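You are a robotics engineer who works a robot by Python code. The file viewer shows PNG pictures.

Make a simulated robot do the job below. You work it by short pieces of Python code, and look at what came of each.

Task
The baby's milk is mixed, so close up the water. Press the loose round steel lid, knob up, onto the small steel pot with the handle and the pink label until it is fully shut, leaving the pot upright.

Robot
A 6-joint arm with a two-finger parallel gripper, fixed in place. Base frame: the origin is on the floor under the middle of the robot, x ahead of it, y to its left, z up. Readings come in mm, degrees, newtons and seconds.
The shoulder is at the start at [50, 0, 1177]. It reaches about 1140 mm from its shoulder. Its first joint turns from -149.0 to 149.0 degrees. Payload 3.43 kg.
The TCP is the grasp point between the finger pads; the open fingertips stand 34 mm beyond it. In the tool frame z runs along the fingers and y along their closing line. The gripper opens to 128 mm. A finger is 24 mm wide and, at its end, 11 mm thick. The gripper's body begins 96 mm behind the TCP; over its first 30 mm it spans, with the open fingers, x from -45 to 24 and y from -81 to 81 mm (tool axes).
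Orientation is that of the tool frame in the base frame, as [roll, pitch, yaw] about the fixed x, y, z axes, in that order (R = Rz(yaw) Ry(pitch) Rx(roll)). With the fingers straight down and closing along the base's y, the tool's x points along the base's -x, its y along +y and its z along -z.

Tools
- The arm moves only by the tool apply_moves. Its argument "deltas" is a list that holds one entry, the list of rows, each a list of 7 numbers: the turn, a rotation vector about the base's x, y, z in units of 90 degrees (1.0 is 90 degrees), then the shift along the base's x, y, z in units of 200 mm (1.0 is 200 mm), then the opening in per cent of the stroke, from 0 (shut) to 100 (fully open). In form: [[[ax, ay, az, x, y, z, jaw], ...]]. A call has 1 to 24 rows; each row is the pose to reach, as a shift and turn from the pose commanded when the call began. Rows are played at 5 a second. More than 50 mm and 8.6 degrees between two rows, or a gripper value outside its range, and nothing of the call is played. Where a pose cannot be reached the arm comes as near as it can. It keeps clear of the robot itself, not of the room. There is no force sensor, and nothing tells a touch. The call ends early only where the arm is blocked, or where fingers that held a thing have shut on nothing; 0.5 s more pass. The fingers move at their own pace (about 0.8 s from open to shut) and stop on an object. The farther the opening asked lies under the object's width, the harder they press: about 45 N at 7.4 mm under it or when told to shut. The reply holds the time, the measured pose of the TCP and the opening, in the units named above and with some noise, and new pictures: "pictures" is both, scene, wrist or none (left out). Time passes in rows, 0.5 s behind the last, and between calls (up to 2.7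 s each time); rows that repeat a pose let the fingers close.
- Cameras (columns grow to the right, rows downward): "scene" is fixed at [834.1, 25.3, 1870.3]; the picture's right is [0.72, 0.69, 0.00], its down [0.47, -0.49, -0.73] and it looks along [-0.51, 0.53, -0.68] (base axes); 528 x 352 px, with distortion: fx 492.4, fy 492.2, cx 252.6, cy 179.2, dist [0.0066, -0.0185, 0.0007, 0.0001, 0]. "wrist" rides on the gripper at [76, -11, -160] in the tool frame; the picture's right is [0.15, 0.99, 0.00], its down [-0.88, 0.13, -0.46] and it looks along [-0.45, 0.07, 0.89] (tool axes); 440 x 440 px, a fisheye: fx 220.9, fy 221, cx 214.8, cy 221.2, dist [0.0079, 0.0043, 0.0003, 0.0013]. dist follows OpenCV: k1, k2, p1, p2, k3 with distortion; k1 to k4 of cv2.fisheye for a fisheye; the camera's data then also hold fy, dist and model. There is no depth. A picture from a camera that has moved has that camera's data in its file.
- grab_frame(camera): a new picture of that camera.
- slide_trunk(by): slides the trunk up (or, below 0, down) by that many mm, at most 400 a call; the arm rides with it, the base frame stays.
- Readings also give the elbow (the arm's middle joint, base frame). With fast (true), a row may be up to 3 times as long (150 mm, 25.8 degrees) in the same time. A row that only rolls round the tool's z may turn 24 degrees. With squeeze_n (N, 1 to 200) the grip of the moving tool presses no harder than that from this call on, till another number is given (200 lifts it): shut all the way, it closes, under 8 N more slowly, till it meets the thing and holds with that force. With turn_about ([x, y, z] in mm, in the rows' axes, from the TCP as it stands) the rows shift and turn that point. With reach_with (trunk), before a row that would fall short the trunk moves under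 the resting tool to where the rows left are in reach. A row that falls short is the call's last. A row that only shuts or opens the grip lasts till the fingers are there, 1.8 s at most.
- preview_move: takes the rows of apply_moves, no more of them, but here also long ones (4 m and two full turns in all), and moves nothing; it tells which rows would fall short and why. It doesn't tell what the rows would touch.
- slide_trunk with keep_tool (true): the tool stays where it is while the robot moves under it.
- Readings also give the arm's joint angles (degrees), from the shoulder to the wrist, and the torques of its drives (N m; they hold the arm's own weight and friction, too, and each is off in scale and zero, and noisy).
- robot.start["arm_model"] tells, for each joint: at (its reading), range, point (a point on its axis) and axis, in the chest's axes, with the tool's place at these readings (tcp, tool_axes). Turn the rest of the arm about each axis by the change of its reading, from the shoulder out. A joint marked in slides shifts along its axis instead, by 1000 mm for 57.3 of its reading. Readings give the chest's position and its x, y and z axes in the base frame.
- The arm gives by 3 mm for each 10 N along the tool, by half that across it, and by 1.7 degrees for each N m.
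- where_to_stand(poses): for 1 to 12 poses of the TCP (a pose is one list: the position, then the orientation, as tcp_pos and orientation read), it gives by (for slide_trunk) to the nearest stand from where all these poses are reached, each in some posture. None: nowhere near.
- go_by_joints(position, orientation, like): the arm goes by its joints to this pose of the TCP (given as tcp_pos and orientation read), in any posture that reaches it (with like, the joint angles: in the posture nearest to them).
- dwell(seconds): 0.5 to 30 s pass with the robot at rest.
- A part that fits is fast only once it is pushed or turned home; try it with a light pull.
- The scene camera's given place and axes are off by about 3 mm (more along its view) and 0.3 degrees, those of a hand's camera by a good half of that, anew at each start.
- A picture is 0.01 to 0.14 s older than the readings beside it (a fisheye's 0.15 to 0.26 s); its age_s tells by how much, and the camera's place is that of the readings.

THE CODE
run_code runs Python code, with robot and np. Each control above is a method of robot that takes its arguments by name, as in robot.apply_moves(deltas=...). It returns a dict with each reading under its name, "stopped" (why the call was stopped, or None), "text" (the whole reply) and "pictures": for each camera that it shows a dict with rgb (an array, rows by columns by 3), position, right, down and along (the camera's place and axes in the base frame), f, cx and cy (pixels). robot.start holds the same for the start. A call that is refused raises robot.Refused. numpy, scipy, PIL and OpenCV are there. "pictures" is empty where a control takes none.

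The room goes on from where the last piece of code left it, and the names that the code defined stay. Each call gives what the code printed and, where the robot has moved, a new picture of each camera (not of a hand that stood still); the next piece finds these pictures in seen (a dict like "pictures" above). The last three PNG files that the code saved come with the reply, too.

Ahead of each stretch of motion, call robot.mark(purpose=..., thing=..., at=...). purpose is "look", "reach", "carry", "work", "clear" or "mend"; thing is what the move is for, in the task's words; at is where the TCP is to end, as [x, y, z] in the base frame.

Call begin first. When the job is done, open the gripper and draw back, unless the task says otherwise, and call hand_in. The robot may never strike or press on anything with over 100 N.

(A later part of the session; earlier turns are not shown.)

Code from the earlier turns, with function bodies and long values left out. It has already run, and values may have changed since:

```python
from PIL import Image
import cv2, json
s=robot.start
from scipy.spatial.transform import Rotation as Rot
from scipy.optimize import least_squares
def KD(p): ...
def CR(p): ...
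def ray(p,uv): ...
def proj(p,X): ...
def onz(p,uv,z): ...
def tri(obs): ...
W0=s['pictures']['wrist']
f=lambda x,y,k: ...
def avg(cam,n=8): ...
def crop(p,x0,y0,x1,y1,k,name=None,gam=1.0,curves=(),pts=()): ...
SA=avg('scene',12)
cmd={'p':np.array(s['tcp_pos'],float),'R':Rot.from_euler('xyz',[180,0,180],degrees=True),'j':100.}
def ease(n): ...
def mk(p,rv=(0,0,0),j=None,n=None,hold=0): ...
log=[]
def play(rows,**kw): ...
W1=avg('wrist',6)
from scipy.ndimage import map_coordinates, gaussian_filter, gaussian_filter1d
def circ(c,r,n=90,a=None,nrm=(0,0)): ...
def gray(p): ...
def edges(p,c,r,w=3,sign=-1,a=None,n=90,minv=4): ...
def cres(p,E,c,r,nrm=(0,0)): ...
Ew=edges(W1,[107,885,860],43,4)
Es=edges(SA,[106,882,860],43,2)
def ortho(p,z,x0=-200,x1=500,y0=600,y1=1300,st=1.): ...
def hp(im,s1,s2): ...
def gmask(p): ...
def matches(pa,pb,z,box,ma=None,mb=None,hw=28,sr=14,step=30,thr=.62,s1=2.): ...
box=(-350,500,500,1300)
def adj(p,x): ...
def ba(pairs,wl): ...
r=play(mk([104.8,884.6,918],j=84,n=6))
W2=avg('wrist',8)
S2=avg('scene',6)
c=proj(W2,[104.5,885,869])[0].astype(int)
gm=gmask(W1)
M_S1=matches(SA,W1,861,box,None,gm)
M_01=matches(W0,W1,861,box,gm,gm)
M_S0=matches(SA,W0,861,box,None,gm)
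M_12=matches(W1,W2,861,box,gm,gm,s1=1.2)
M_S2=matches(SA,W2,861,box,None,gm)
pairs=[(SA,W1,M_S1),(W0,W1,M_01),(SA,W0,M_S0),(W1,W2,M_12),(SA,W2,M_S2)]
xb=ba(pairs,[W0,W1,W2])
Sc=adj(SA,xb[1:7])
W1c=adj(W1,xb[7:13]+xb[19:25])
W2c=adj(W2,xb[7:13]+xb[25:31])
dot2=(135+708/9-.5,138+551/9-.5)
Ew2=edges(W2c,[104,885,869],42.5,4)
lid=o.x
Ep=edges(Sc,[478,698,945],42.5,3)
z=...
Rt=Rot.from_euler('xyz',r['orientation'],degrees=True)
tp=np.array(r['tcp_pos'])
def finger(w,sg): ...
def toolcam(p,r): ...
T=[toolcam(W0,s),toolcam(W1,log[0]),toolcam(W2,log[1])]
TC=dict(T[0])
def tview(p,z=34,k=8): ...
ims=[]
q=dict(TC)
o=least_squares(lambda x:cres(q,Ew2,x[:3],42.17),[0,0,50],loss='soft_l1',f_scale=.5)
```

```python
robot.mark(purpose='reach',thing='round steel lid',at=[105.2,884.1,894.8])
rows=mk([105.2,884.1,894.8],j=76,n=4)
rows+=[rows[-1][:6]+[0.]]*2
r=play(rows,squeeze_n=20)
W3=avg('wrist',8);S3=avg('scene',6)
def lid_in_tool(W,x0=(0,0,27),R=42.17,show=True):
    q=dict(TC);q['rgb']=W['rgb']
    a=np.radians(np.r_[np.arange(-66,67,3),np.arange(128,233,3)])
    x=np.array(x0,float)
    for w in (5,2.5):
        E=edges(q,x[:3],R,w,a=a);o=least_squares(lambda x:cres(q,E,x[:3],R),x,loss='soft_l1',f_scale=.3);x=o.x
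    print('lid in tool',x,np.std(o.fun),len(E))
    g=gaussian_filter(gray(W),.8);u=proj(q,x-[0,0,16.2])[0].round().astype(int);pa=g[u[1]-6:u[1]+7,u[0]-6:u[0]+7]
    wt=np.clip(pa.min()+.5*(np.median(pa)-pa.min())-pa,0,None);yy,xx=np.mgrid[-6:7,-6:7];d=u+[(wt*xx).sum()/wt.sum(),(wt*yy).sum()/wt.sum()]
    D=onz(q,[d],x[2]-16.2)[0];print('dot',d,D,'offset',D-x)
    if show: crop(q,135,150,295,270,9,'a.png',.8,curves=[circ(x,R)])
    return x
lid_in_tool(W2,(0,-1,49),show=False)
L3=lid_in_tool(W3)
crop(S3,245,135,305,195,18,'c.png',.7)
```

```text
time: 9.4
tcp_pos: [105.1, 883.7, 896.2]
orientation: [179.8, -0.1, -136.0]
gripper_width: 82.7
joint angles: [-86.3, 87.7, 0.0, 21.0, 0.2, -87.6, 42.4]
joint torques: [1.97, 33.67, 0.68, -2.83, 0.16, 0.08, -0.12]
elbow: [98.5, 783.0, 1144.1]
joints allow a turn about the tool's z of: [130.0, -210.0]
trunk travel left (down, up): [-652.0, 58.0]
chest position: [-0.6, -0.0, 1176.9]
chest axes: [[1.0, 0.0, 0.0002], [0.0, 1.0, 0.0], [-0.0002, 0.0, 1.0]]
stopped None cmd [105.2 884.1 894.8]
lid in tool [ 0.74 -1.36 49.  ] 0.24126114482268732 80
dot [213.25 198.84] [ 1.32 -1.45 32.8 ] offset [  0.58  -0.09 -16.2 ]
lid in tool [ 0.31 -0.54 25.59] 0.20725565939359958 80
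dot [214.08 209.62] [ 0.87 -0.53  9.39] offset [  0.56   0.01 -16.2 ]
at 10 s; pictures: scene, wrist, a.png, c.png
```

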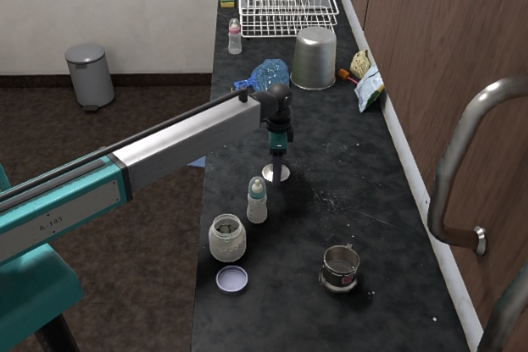

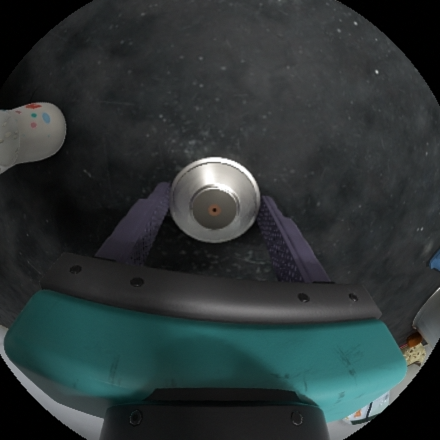

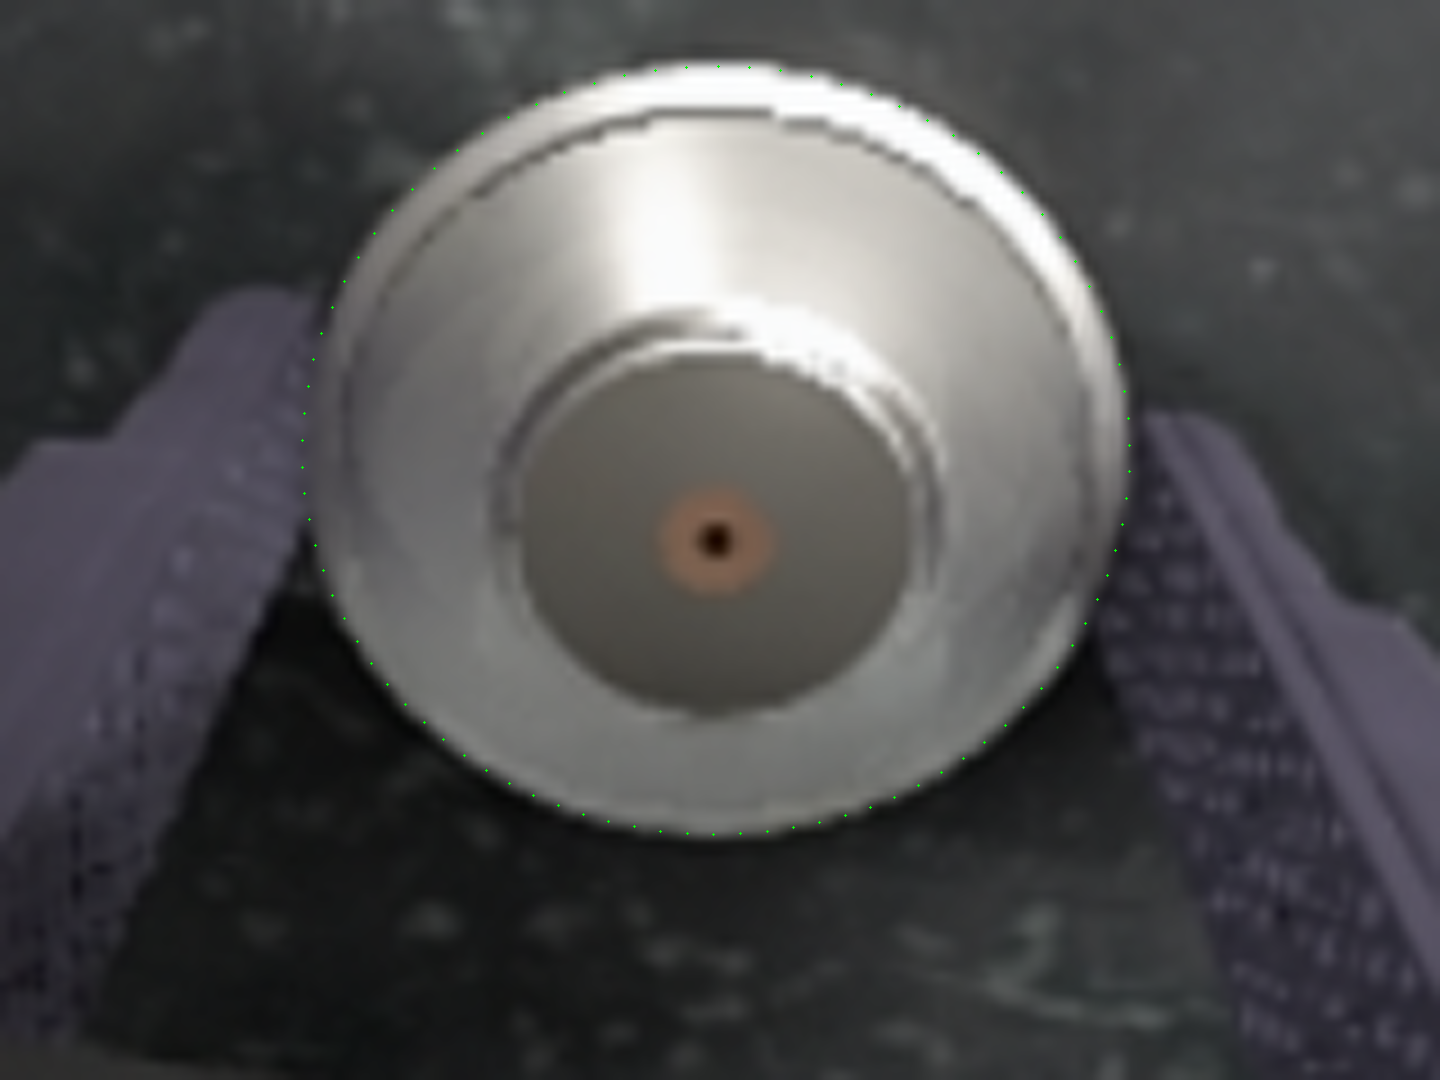

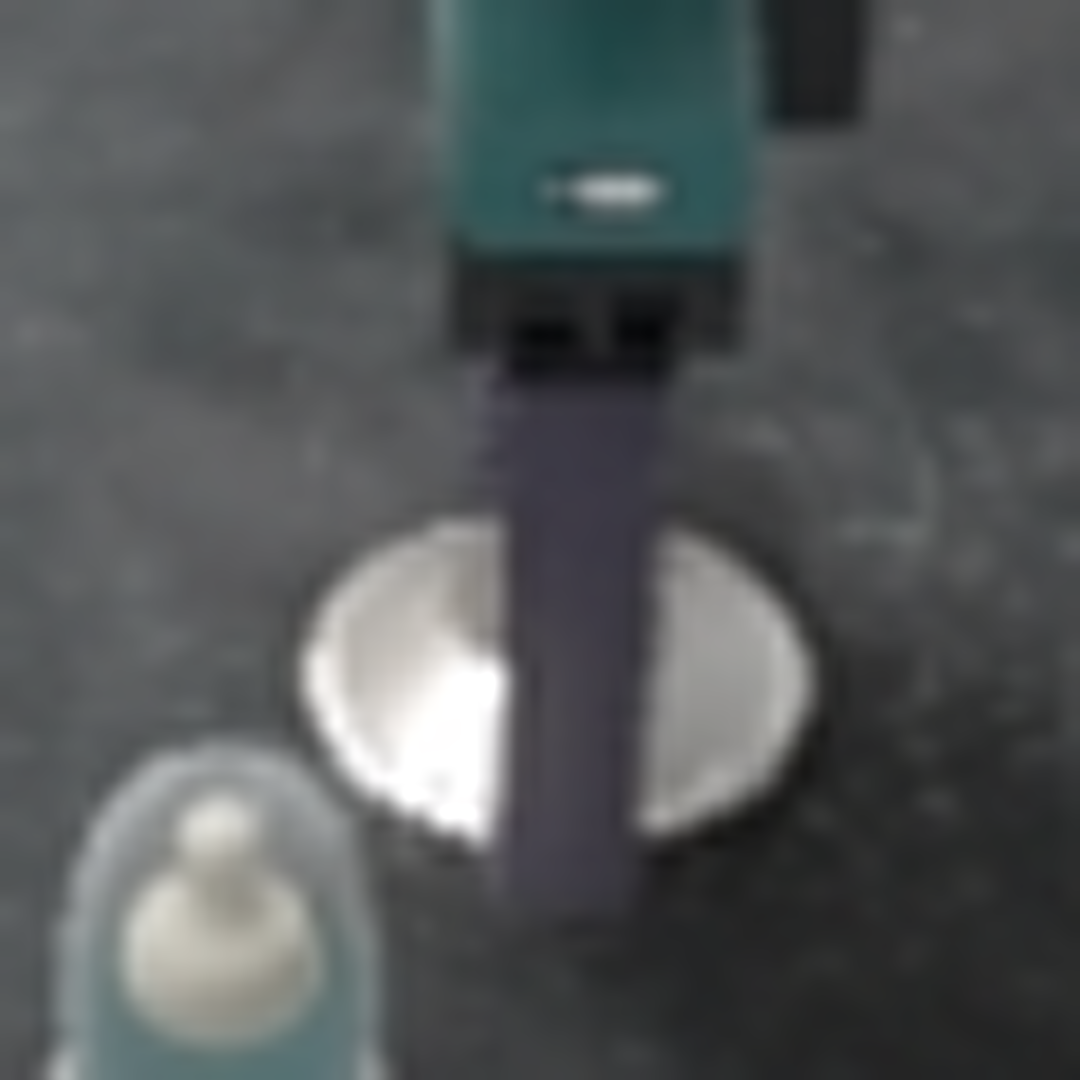

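```python
def bez(pts,rv=(0,0,0),j=None,n=14,r0=.15):
    P=np.array([cmd['p']]+[np.array(p,float) for p in pts]);t=np.linspace(0,1,400)[:,None]
    from math import comb
    k=len(P)-1;C=sum(comb(k,i)*t**i*(1-t)**(k-i)*P[i] for i in range(k+1))
    sl=np.r_[0,np.cumsum(np.linalg.norm(np.diff(C,axis=0),axis=1))];sl/=sl[-1];j=cmd['j'] if j is None else j;rows=[]
    for e in ease(n):
        p=np.array([np.interp(e,sl,C[:,i]) for i in range(3)]);u=np.clip((e-r0)/(1-r0),0,1)
        rows.append([float(v) for v in list(np.array(rv)*u/90)+list((p-cmd['p'])/200)+[cmd['j']+(j-cmd['j'])*u]])
    return rows
rows=bez([[105,884,1010],[190,845,1040],[392,742,1028]],(0,0,45),n=16)
print(robot.preview_move(deltas=[rows])['text'])
robot.mark(purpose='carry',thing='round steel lid',at=[477,700,978])
r=play(rows)
W4=avg('wrist',8);S4=avg('scene',6)
L4=lid_in_tool(W4,show=False)
crop(W4,0,0,440,440,3,'a.png')
c=proj(W4,[477,700,930])[0].astype(int);print(c)
crop(W4,c[0]-65,c[1]-65,c[0]+65,c[1]+65,10,'b.png',.7)
```

```text
every row is in reach
time: 13.5
tcp_pos: [393.3, 743.5, 1027.6]
orientation: [179.8, 0.0, -91.1]
gripper_width: 82.7
joint angles: [-65.1, 96.8, 0.0, 17.4, 0.2, -96.8, -23.7]
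joint torques: [1.52, 31.69, 0.39, 4.65, 0.0, -0.02, -0.06]
elbow: [350.6, 649.6, 1261.2]
joints allow a turn about the tool's z of: [190.0, -140.0]
trunk travel left (down, up): [-652.0, 58.0]
chest position: [-0.4, -0.0, 1176.9]
chest axes: [[1.0, 0.0, 0.0], [0.0, 1.0, -0.0001], [0.0, 0.0001, 1.0]]
stopped None cmd [ 392.  742. 1028.]
lid in tool [ 0.38 -0.67 25.57] 0.20484123654907224 80
dot [214.99 207.42] [ 2.98 -0.07  9.37] offset [  2.61   0.6  -16.2 ]
[147 140]
at 14 s; pictures: scene, wrist, a.png, b.png
```

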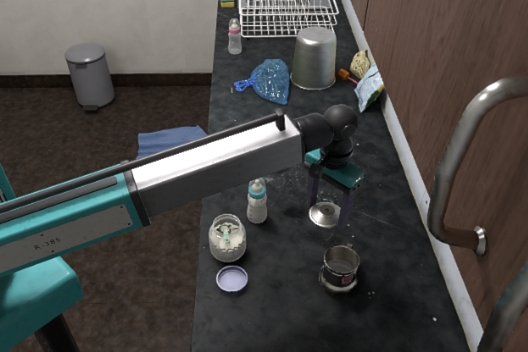

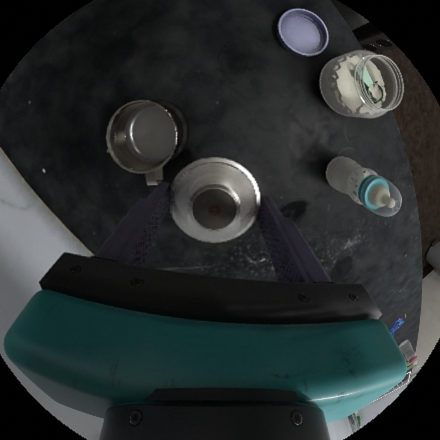

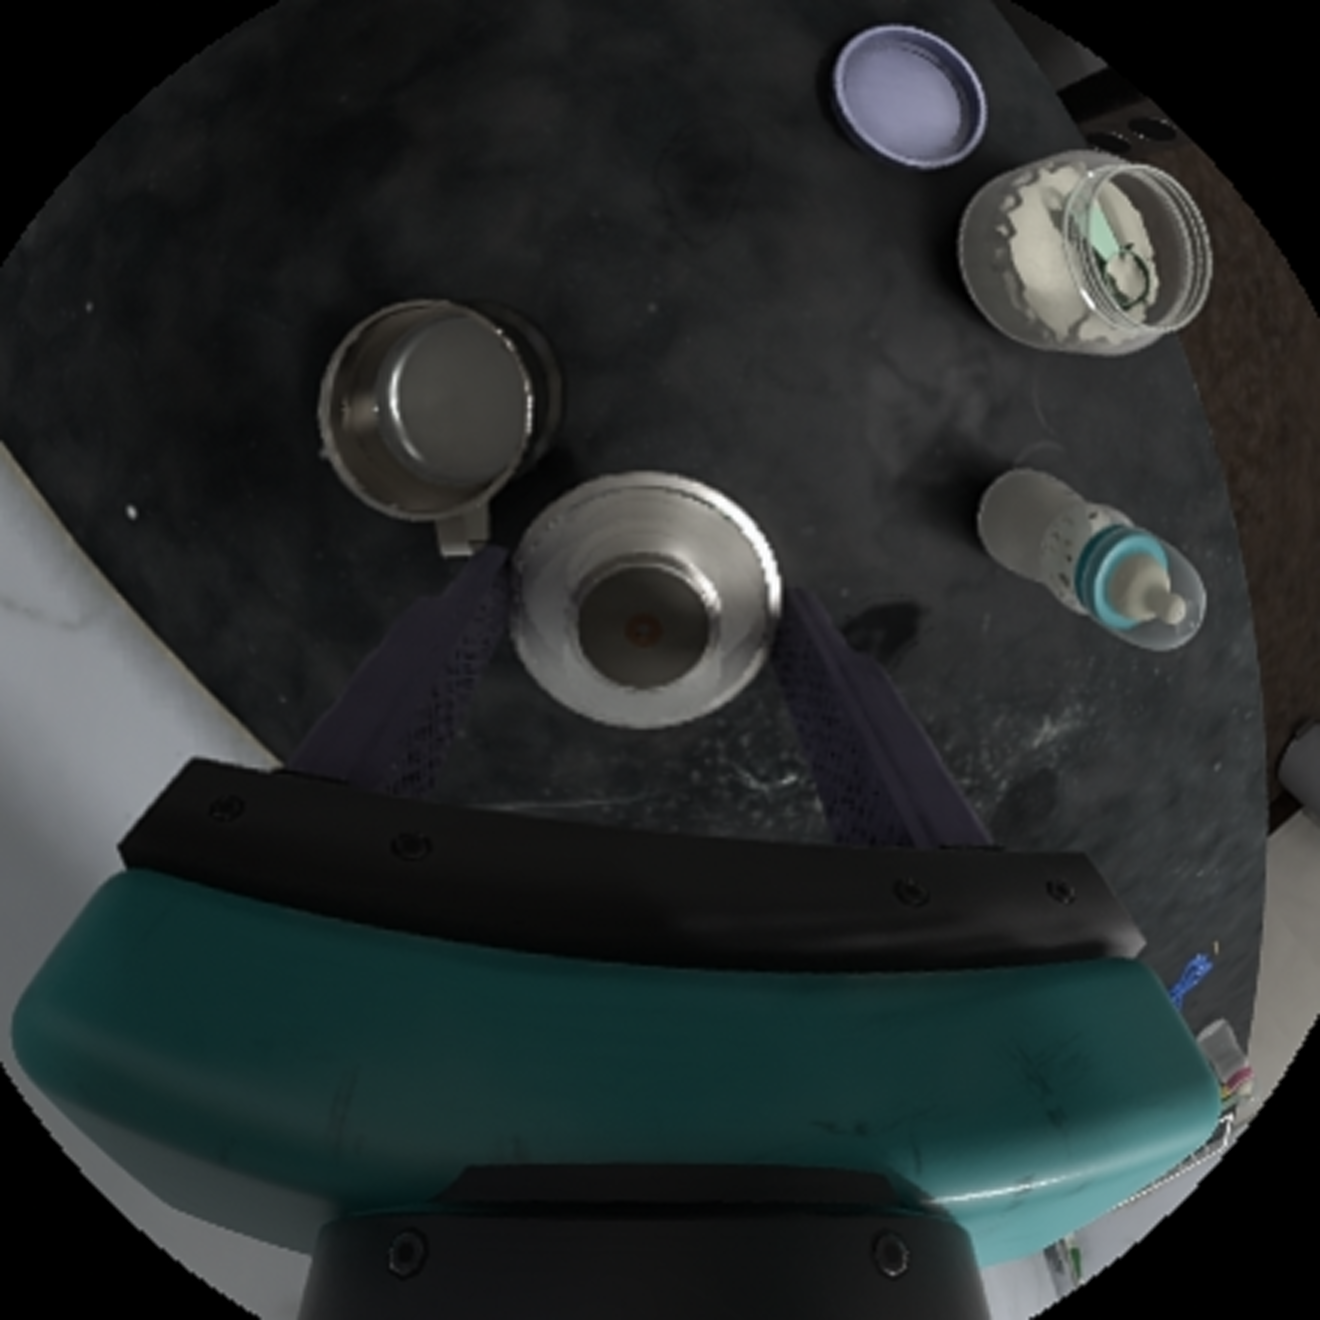

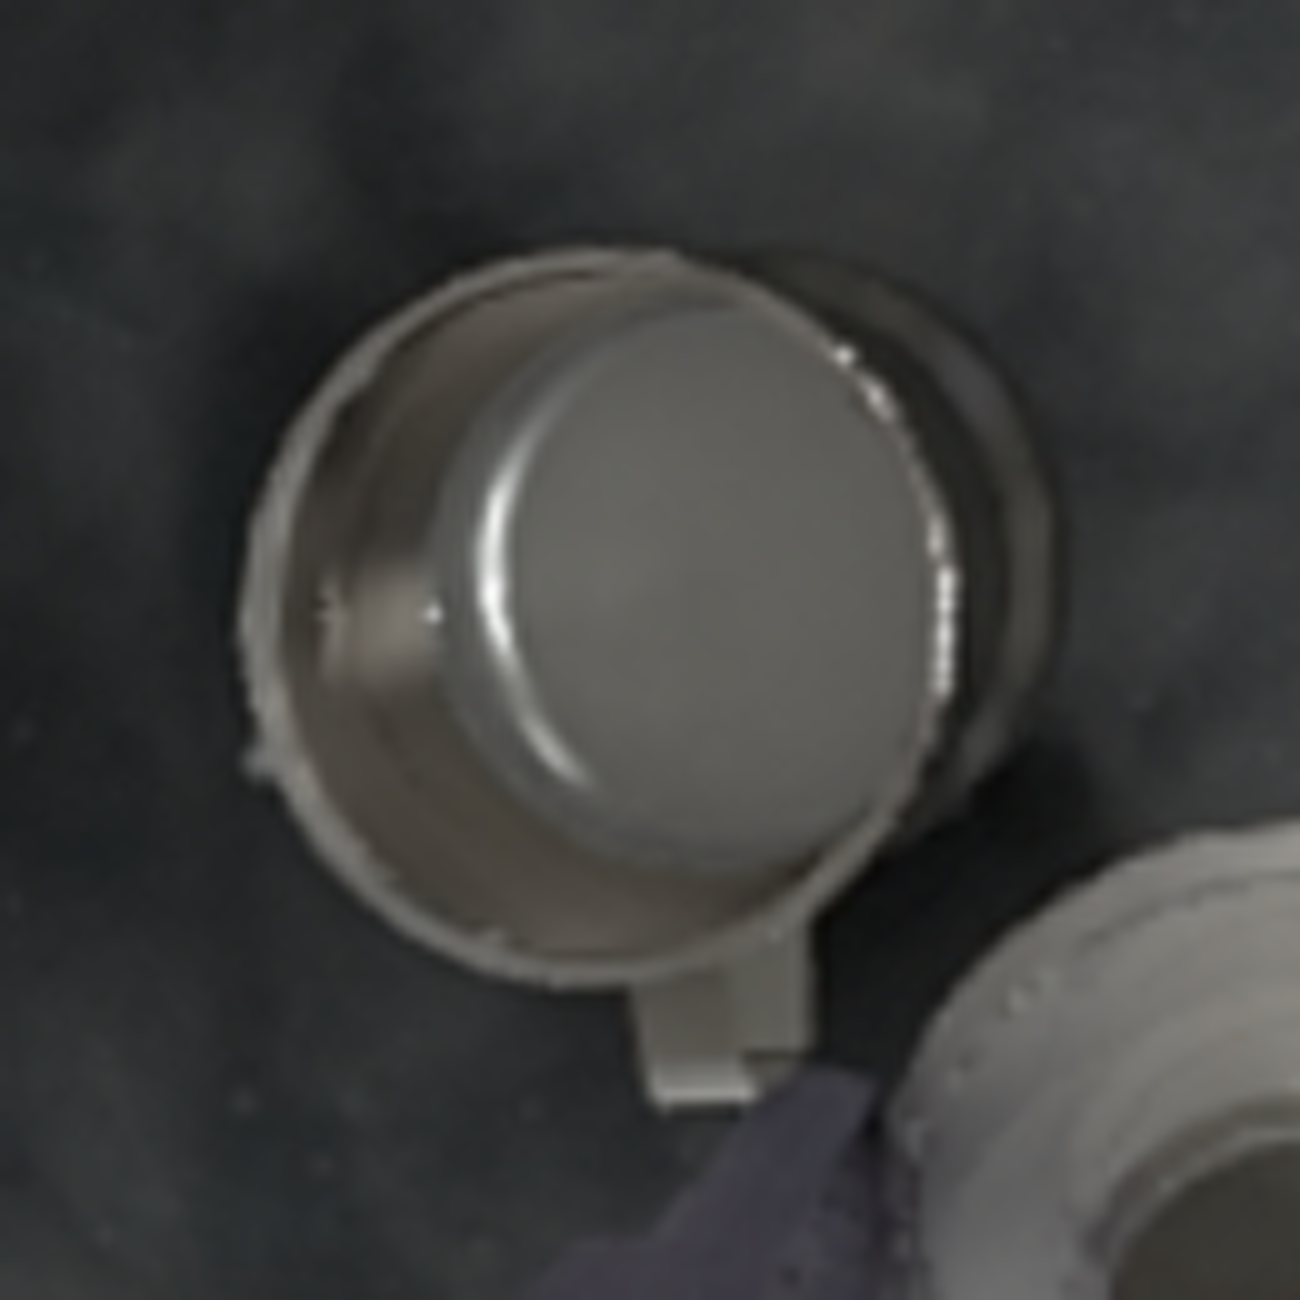

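```python
gm2=gm.copy();cv2.circle(gm2,(214,200),52,0,-1)
gm4=gm2.copy();cv2.circle(gm4,(147,140),52,0,-1)
for c_,r_ in (((303,32),34),((360,85),52),((362,185),48)): cv2.circle(gm4,c_,r_,0,-1)
sm=np.ones((352,528),np.uint8)
for c_,r_ in (((339,268),28),((231,279),19),((227,238),27),((257,200),25),((275,172),17)): cv2.circle(sm,c_,r_,0,-1)
box2=(50,800,330,1100)
M_S4=matches(SA,W4,861,box2,sm,gm4,step=22,thr=.6);print(len(M_S4))
pairs=[(SA,W1,M_S1),(W0,W1,M_01),(SA,W0,M_S0),(W1,W2,M_12),(SA,W2,M_S2),(SA,W4,M_S4)]
xb=ba(pairs,[W0,W1,W2,W4]);print(xb[13:].reshape(-1,6))
Sc=adj(SA,xb[1:7]);W4c=adj(W4,xb[7:13]+xb[31:37]);W1c=adj(W1,xb[7:13]+xb[19:25]);W2c=adj(W2,xb[7:13]+xb[25:31])
o=least_squares(lambda x:np.r_[cres(W1c,Ew,x[:3],x[3]),cres(W2c,Ew2,x[:3],x[3]),cres(Sc,Es,x[:3],x[3])/2],[106,882,860,43],loss='soft_l1',f_scale=.5);print('lid rim',o.x)
def ridge(p,c,r,w=2,n=120,a=None):
    g=gray(p);P=proj(p,circ(c,r,n,a));Q=proj(p,circ(c,r+.5,n,a));out=[]
    for u,v in zip(P,Q):
        d=(v-u)/np.linalg.norm(v-u);t=np.arange(-w-3,w+3.01,.1);L=u+t[:,None]*d
        pr=map_coordinates(g,[L[:,1],L[:,0]],order=3);gr=-gaussian_filter1d(pr,8,order=2)*100;gr[abs(t)>w]=-99;i=np.argmax(gr)
        if gr[i]>3 and abs(t[i])<w-.15: out.append(L[i])
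    return np.array(out)
x=np.r_[tri([(Sc,(341.3,258.8)),(W4c,(141.5,136.3))])[0],41];print(x)
for w in (2.5,1.5):
    Rw=ridge(W4c,x[:3],x[3],w);Rs=ridge(Sc,x[:3],x[3],1.3)
    o=least_squares(lambda x:np.r_[cres(W4c,Rw,x[:3],x[3]),cres(Sc,Rs,x[:3],x[3])/1.5],x,loss='soft_l1',f_scale=.3);x=o.x;print('pot ridge',x,np.std(o.fun))
pot=x
Eo=edges(W4c,pot[:3],pot[3]+1.3,2);Ei=edges(W4c,pot[:3],pot[3]-1.3,2,sign=1)
for E in (Eo,Ei): print(least_squares(lambda x:cres(W4c,E,[x[0],x[1],pot[2]],x[2]),[477,700,42],loss='soft_l1',f_scale=.3).x)
print('W4c pos',W4c['position'],W4['position'])
ims=[ortho(p,pot[2],pot[0]-70,pot[0]+70,pot[1]-70,pot[1]+70,.2)[:700,:700][::-1] for p in (Sc,W4c)]
im=np.hstack(ims);im=np.ascontiguousarray(np.clip(255*(np.clip(im,0,255)/255)**.6,0,255).astype(np.uint8))
for cx in (350,1050): cv2.circle(im,(cx,350),int(42.17*5),(0,255,0),1)
Image.fromarray(im).save('a.png')
crop(S4,295,180,375,300,11,'b.png',.7)
crop(W4,135,150,295,270,9,'c.png',.7,pts=[(214.08,209.62)])
```

```text
62
z 860.309144071366 1.7620787716002948 
scene [-0.41 -1.68 -5.23  0.13  0.05  0.07] [2.08 1.76 2.61 0.05 0.08 0.07] 
wrist [ 0.19 -0.8   0.36 -0.1  -0.14  0.33] [0.87 1.09 1.54 0.07 0.06 0.1 ] res 0.16625466827127156
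[[ 0.22  0.58 -0.21 -0.05  0.06  0.06]
 [-0.05 -0.8   0.37  0.03 -0.05  0.02]
 [-0.09 -0.55  0.01  0.02 -0.01 -0.02]
 [-0.04  0.5  -0.08 -0.02 -0.01 -0.02]]
lid rim [105.87 882.97 867.86  42.29]
[480.55 693.75 946.16  41.  ]
pot ridge [481.12 693.45 948.26  40.49] 0.5035413692557335
pot ridge [481.06 693.42 948.41  40.44] 0.506214404400506
[481.35 693.63  41.89]
[480.11 692.83  38.9 ]
W4c pos [ 402.59  664.83 1187.41] [ 402.71  664.99 1187.8 ]
at 14 s; pictures: a.png, b.png, c.png
```

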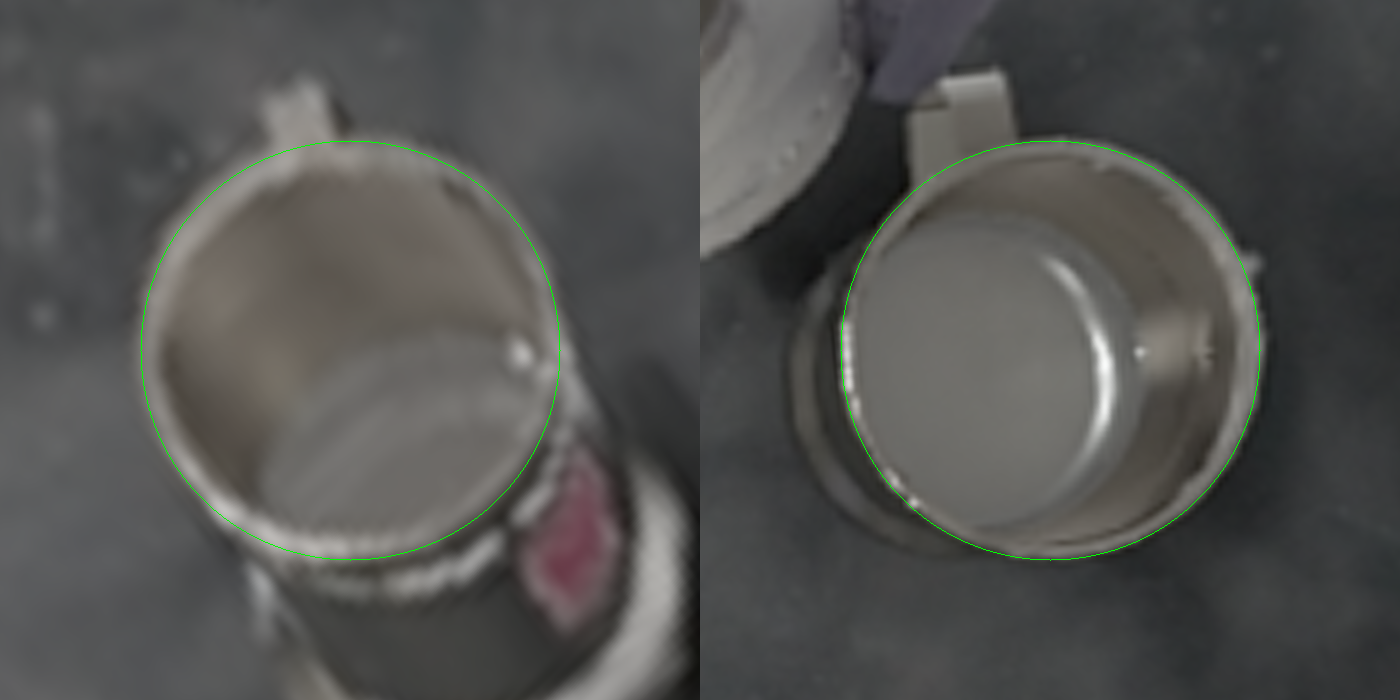

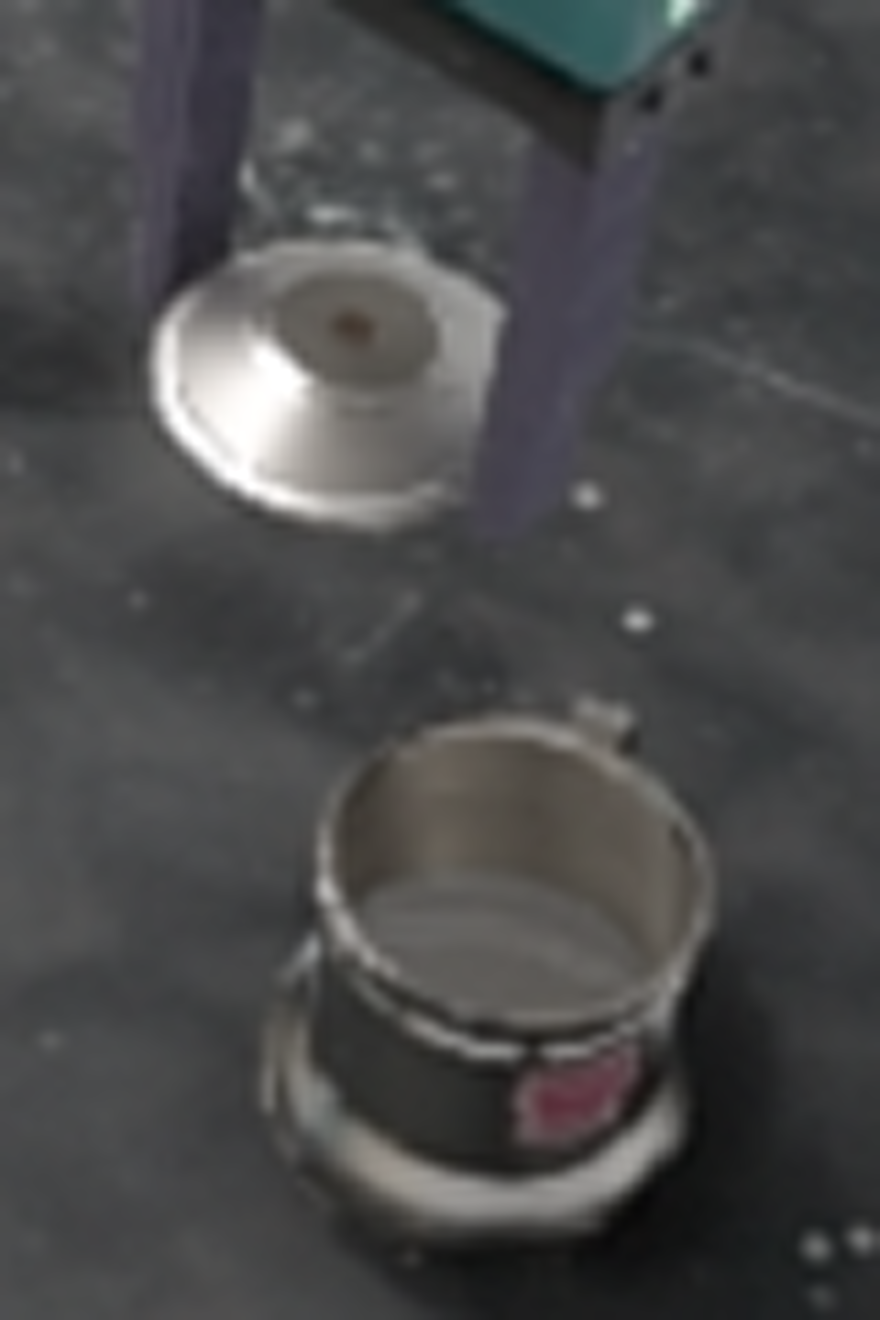

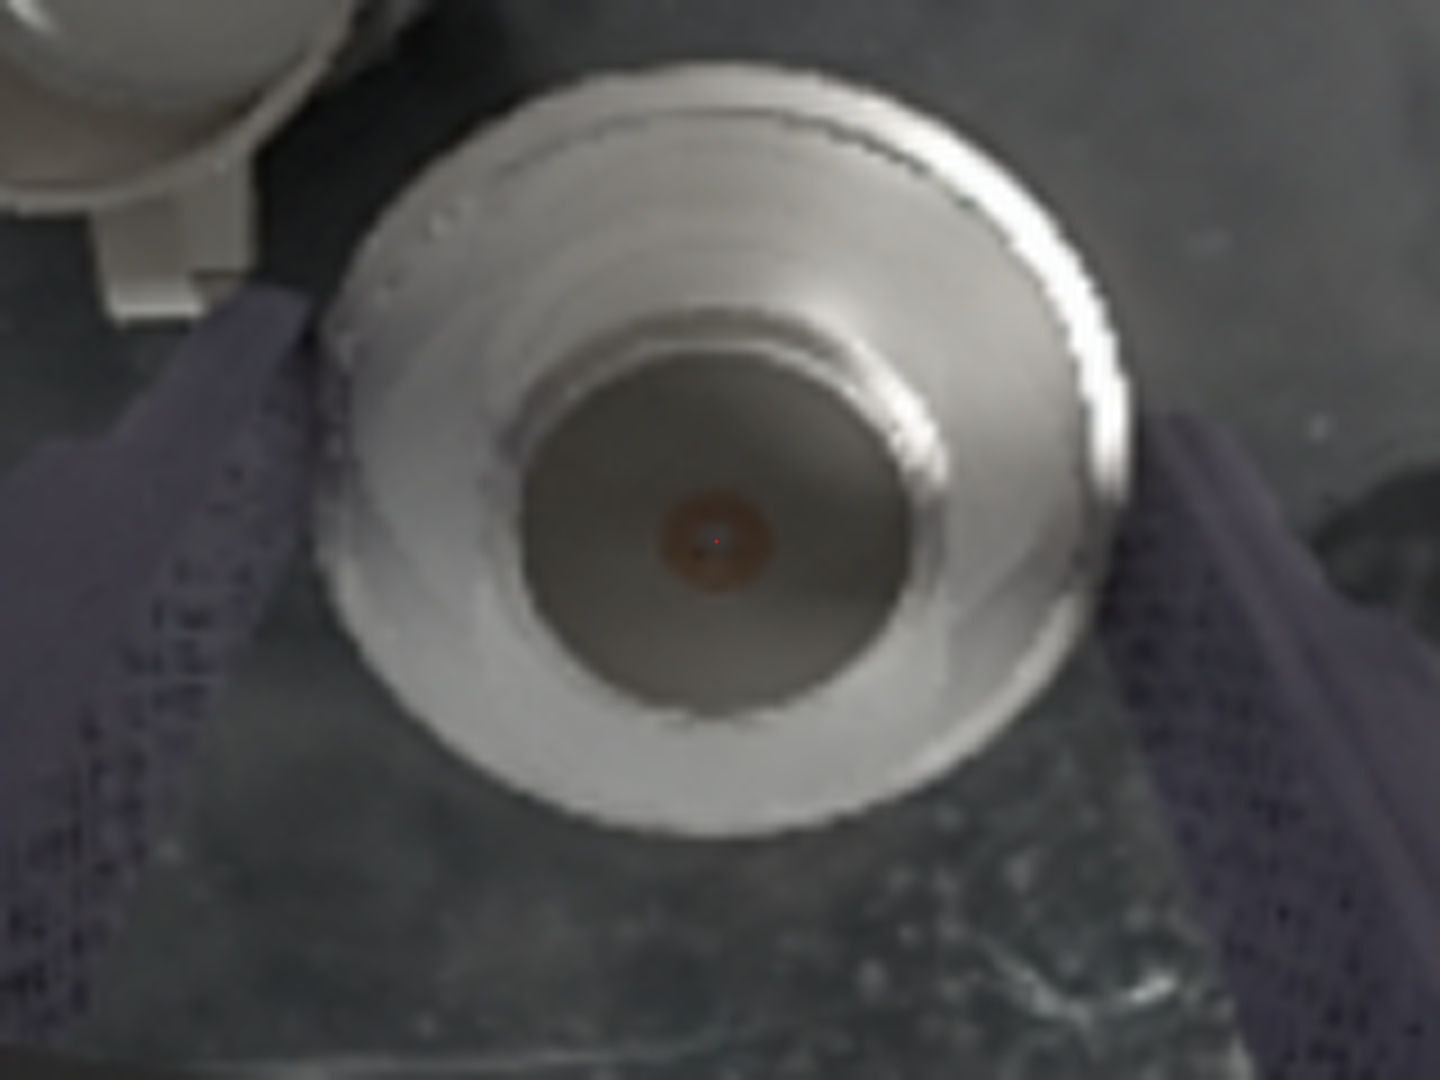

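```python
def t2w(W,X):
    return W['position']+CR(W)@(CR(TC).T@(np.array(X)-TC['position']))
Lw=t2w(W4c,L4);print('lid now',Lw,'need',pot[:3]-Lw)
print('dot tri',tri([(Sc,(295+353/11-.5,180+326/11-.5)),(W4c,(214.08,209.62))]))
tgt=np.r_[cmd['p'][:2]+(pot[:2]-Lw[:2]),997];print(tgt)
robot.mark(purpose='carry',thing='round steel lid',at=[float(tgt[0]),float(tgt[1]),978])
r=play(bez([[tgt[0]-8,tgt[1]+4,1026],tgt],n=7))
W5=avg('wrist',8);S5=avg('scene',8)
L5=lid_in_tool(W5,show=False)
crop(W5,0,0,440,440,3,'a.png',.7)
crop(S5,300,205,390,300,13,'b.png',.7)
crop(W5,135,135,295,265,9,'c.png',.6)
```

```text
lid now [ 393.66  740.94 1001.96] need [ 87.4  -47.52 -53.55]
dot tri (array([ 393.48,  740.25, 1018.25]), [array([ 0.06, -0.02]), array([ 0.12, -0.12])])
[479.4  694.48 997.  ]
time: 15.9
tcp_pos: [480.5, 694.7, 995.7]
orientation: [179.9, 0.1, -91.2]
gripper_width: 82.7
joint angles: [-58.2, 94.5, 0.0, 17.2, 0.1, -94.6, -30.6]
joint torques: [1.87, 32.6, 0.55, 1.98, 0.06, -0.01, -0.08]
elbow: [429.1, 610.4, 1236.6]
joints allow a turn about the tool's z of: [200.0, -140.0]
trunk travel left (down, up): [-652.0, 58.0]
chest position: [-0.5, -0.0, 1177.0]
chest axes: [[1.0, 0.0, 0.0001], [0.0, 1.0, -0.0001], [-0.0001, 0.0001, 1.0]]
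stopped None cmd [479.4  694.48 997.  ]
lid in tool [ 0.51 -0.65 25.34] 0.3786108258652007 78
dot [215.85 207.31] [3.29 0.61 9.14] offset [  2.78   1.26 -16.2 ]
at 16 s; pictures: scene, wrist, a.png, b.png, c.png
```

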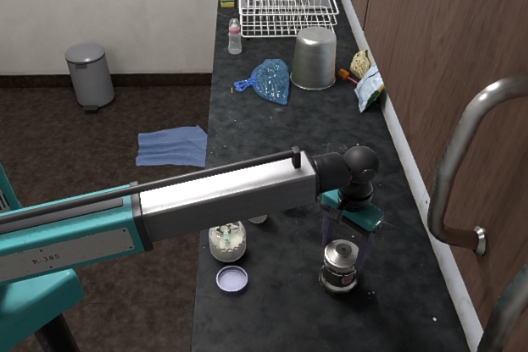

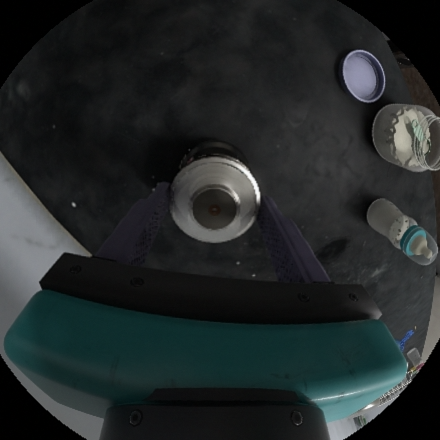

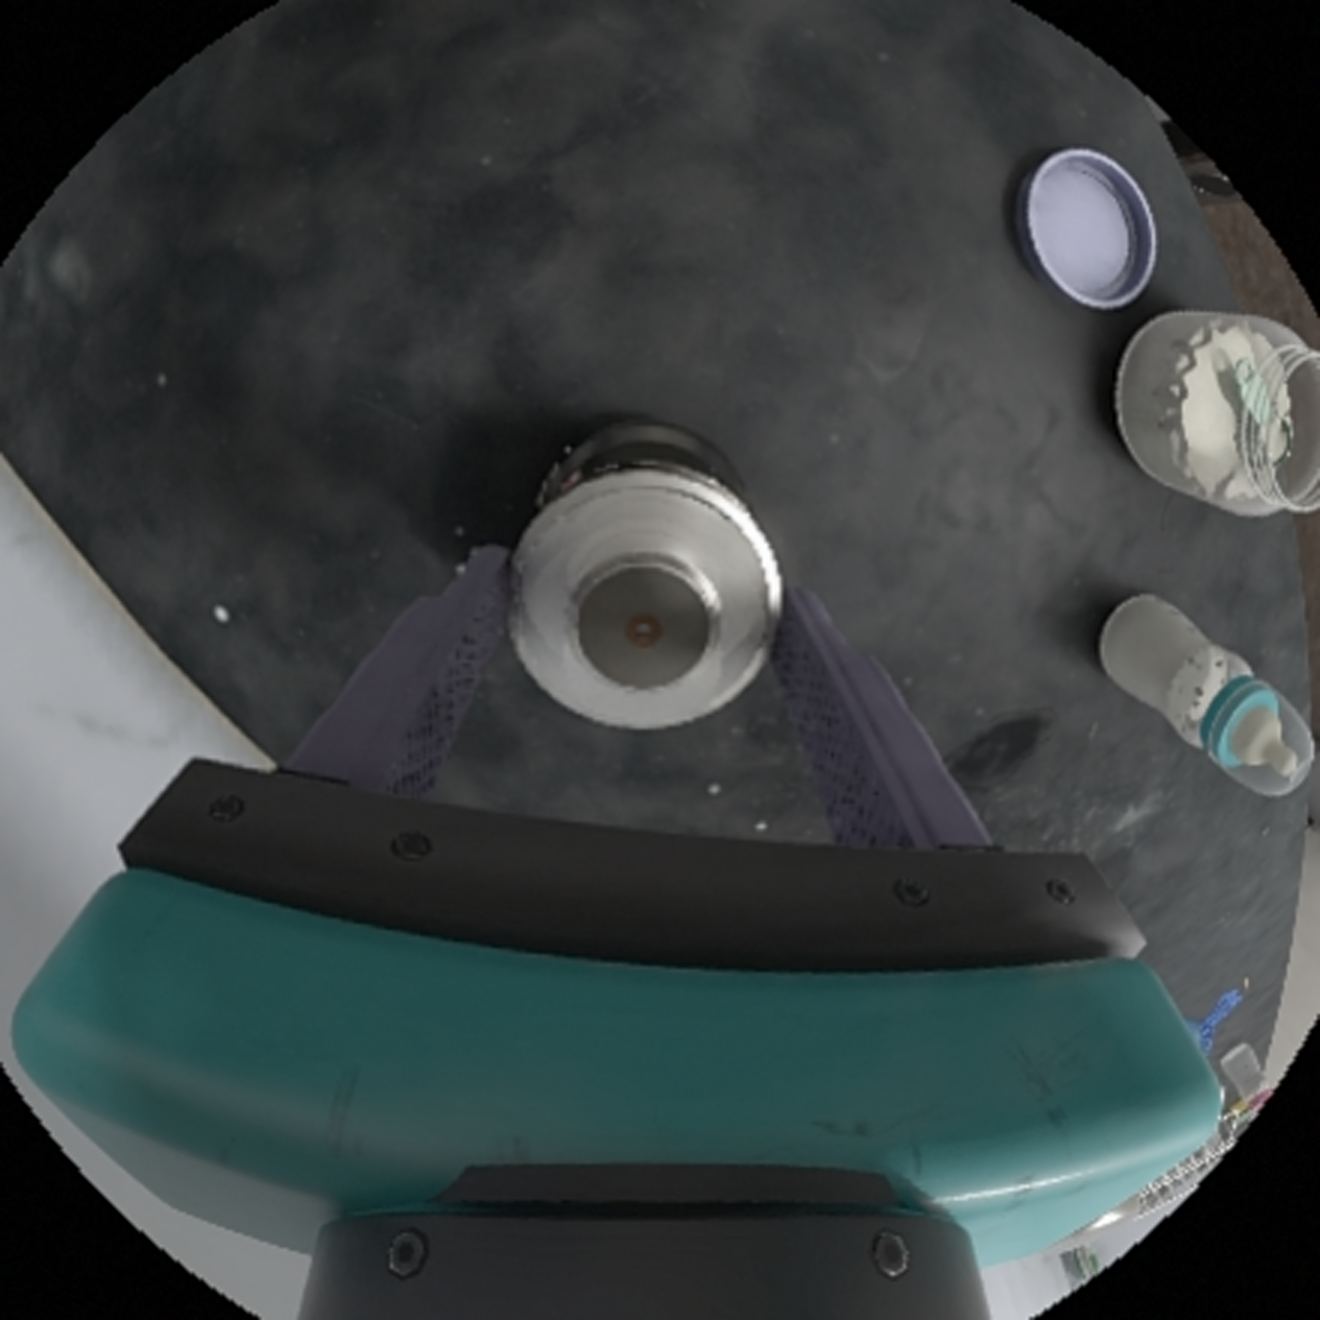

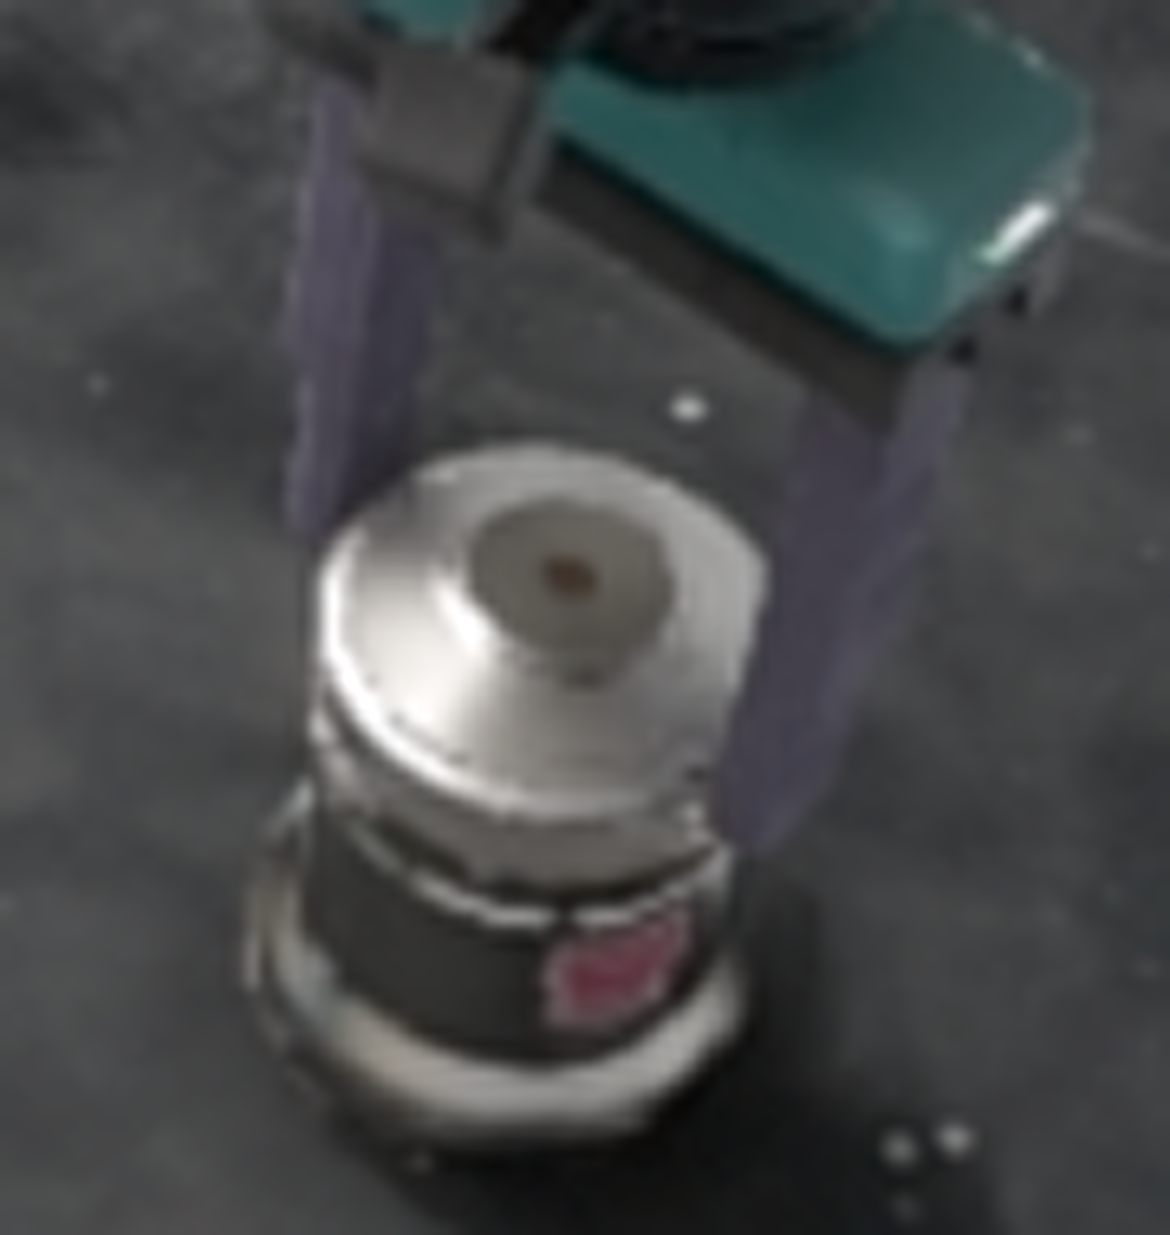

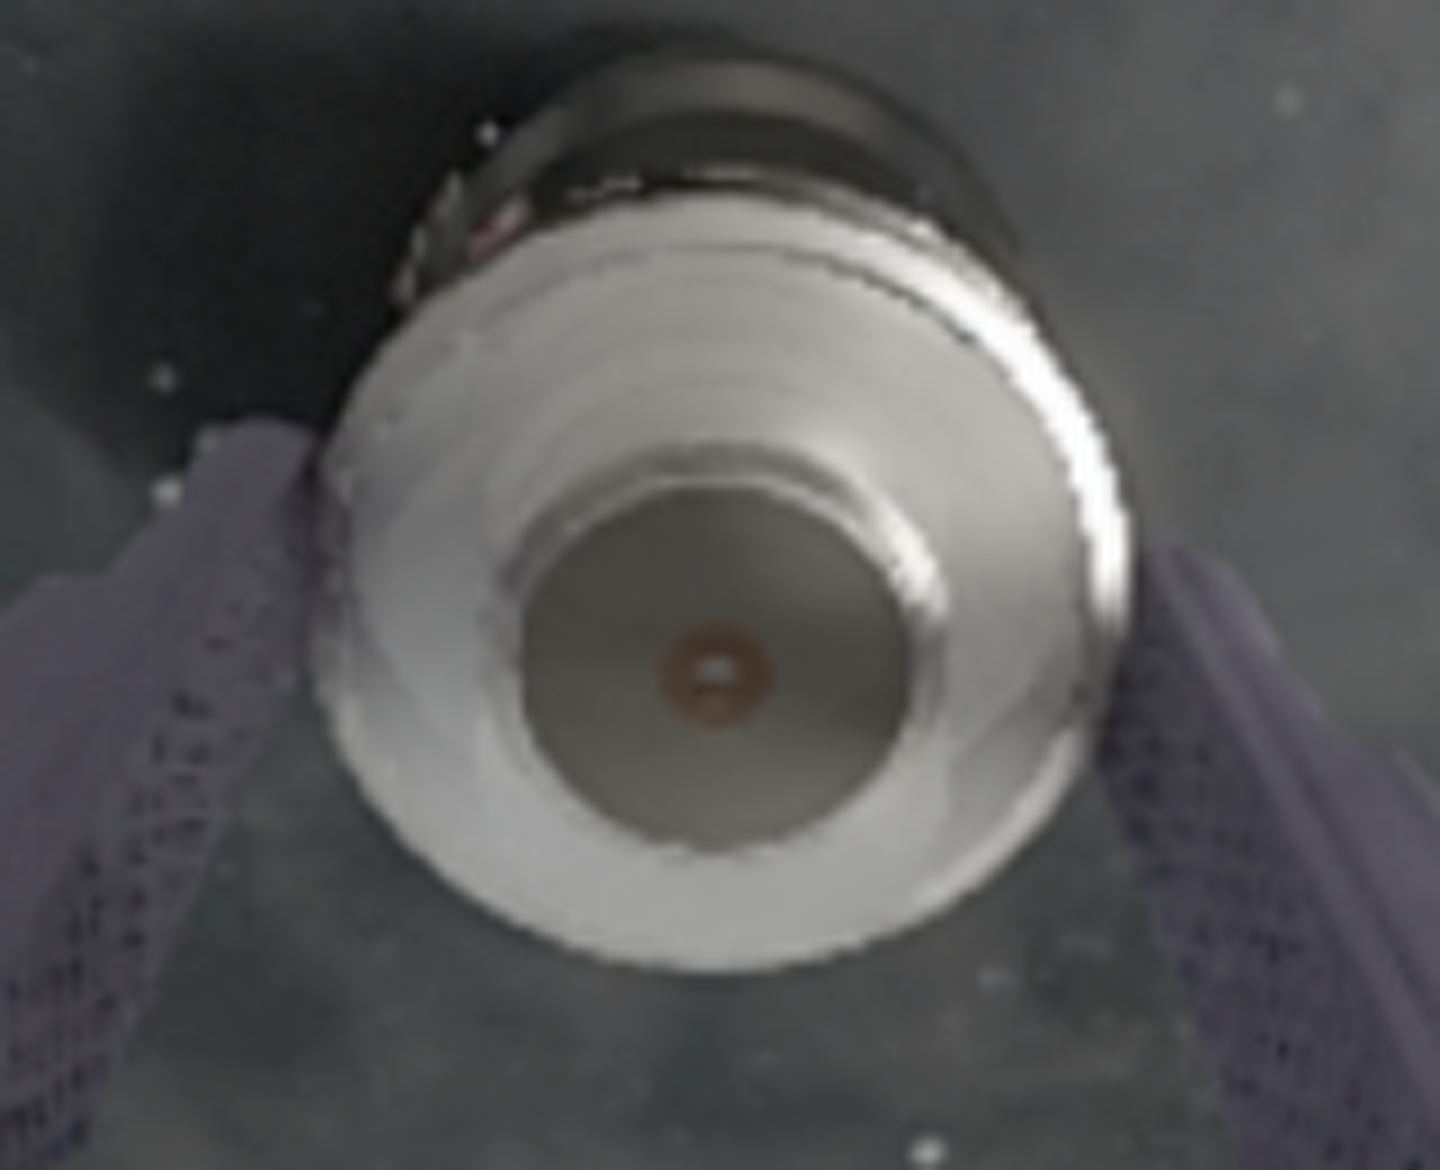

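```python
def objmask(W,base):
    m=base.copy()
    for c_,r_,h in (((481,693),56,95),((292,512),42,22),((212,575),52,130),((185,713),32,175)):
        P=np.vstack([circ([*c_,860],r_,24),circ([*c_,860+h],r_,24)]);cv2.fillConvexPoly(m,cv2.convexHull(proj(W,P).astype(np.int32)),0)
    return m
ZC=xb[0]
def reg(W,base=gm2,ref=None):
    ref=W4c if ref is None else ref
    q=adj(W,xb[7:13])
    for it in range(2):
        M=matches(ref,q,ZC,box2,objmask(ref,gm4),objmask(q,base),step=20,thr=.7,s1=1.3,sr=8,hw=24)
        X=onz(ref,M[:,:2],ZC);o=least_squares(lambda x:(proj(adj(q,x),X)-M[:,2:4]).ravel(),np.zeros(6),loss='soft_l1',f_scale=.15);q=adj(q,o.x)
    print('reg',len(M),np.median(abs(o.fun)),q['position']-W['position']);return q
W5c=reg(W5);Lw=t2w(W5c,L4);print('lid',Lw,'pot-lid',pot[:3]-Lw)
print('dot tri',tri([(Sc,(300+570/13-.5,205+576/13-.5)),(W5c,(214.08,209.62))]))
print('tool z axis',(t2w(W5c,[0,0,100])-t2w(W5c,[0,0,0])))
crop(W5c,165,135,265,205,14,'c.png',.6,curves=[circ(pot[:3],41.7)])
crop(adj(S5,xb[1:7]),312,230,372,295,18,'b.png',.7,curves=[circ(pot[:3],41.7),circ(Lw,42.2)])
```

```text
reg 84 0.0938979918979328 [ 0.68 -1.42  0.22]
lid [481.6  694.17 969.21] pot-lid [ -0.54  -0.75 -20.8 ]
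dot tri (array([481.42, 694.53, 983.57]), [array([-0.01,  0.  ]), array([-0.01,  0.01])])
tool z axis [  -0.31   -0.21 -100.  ]
at 16 s; pictures: c.png, b.png
```

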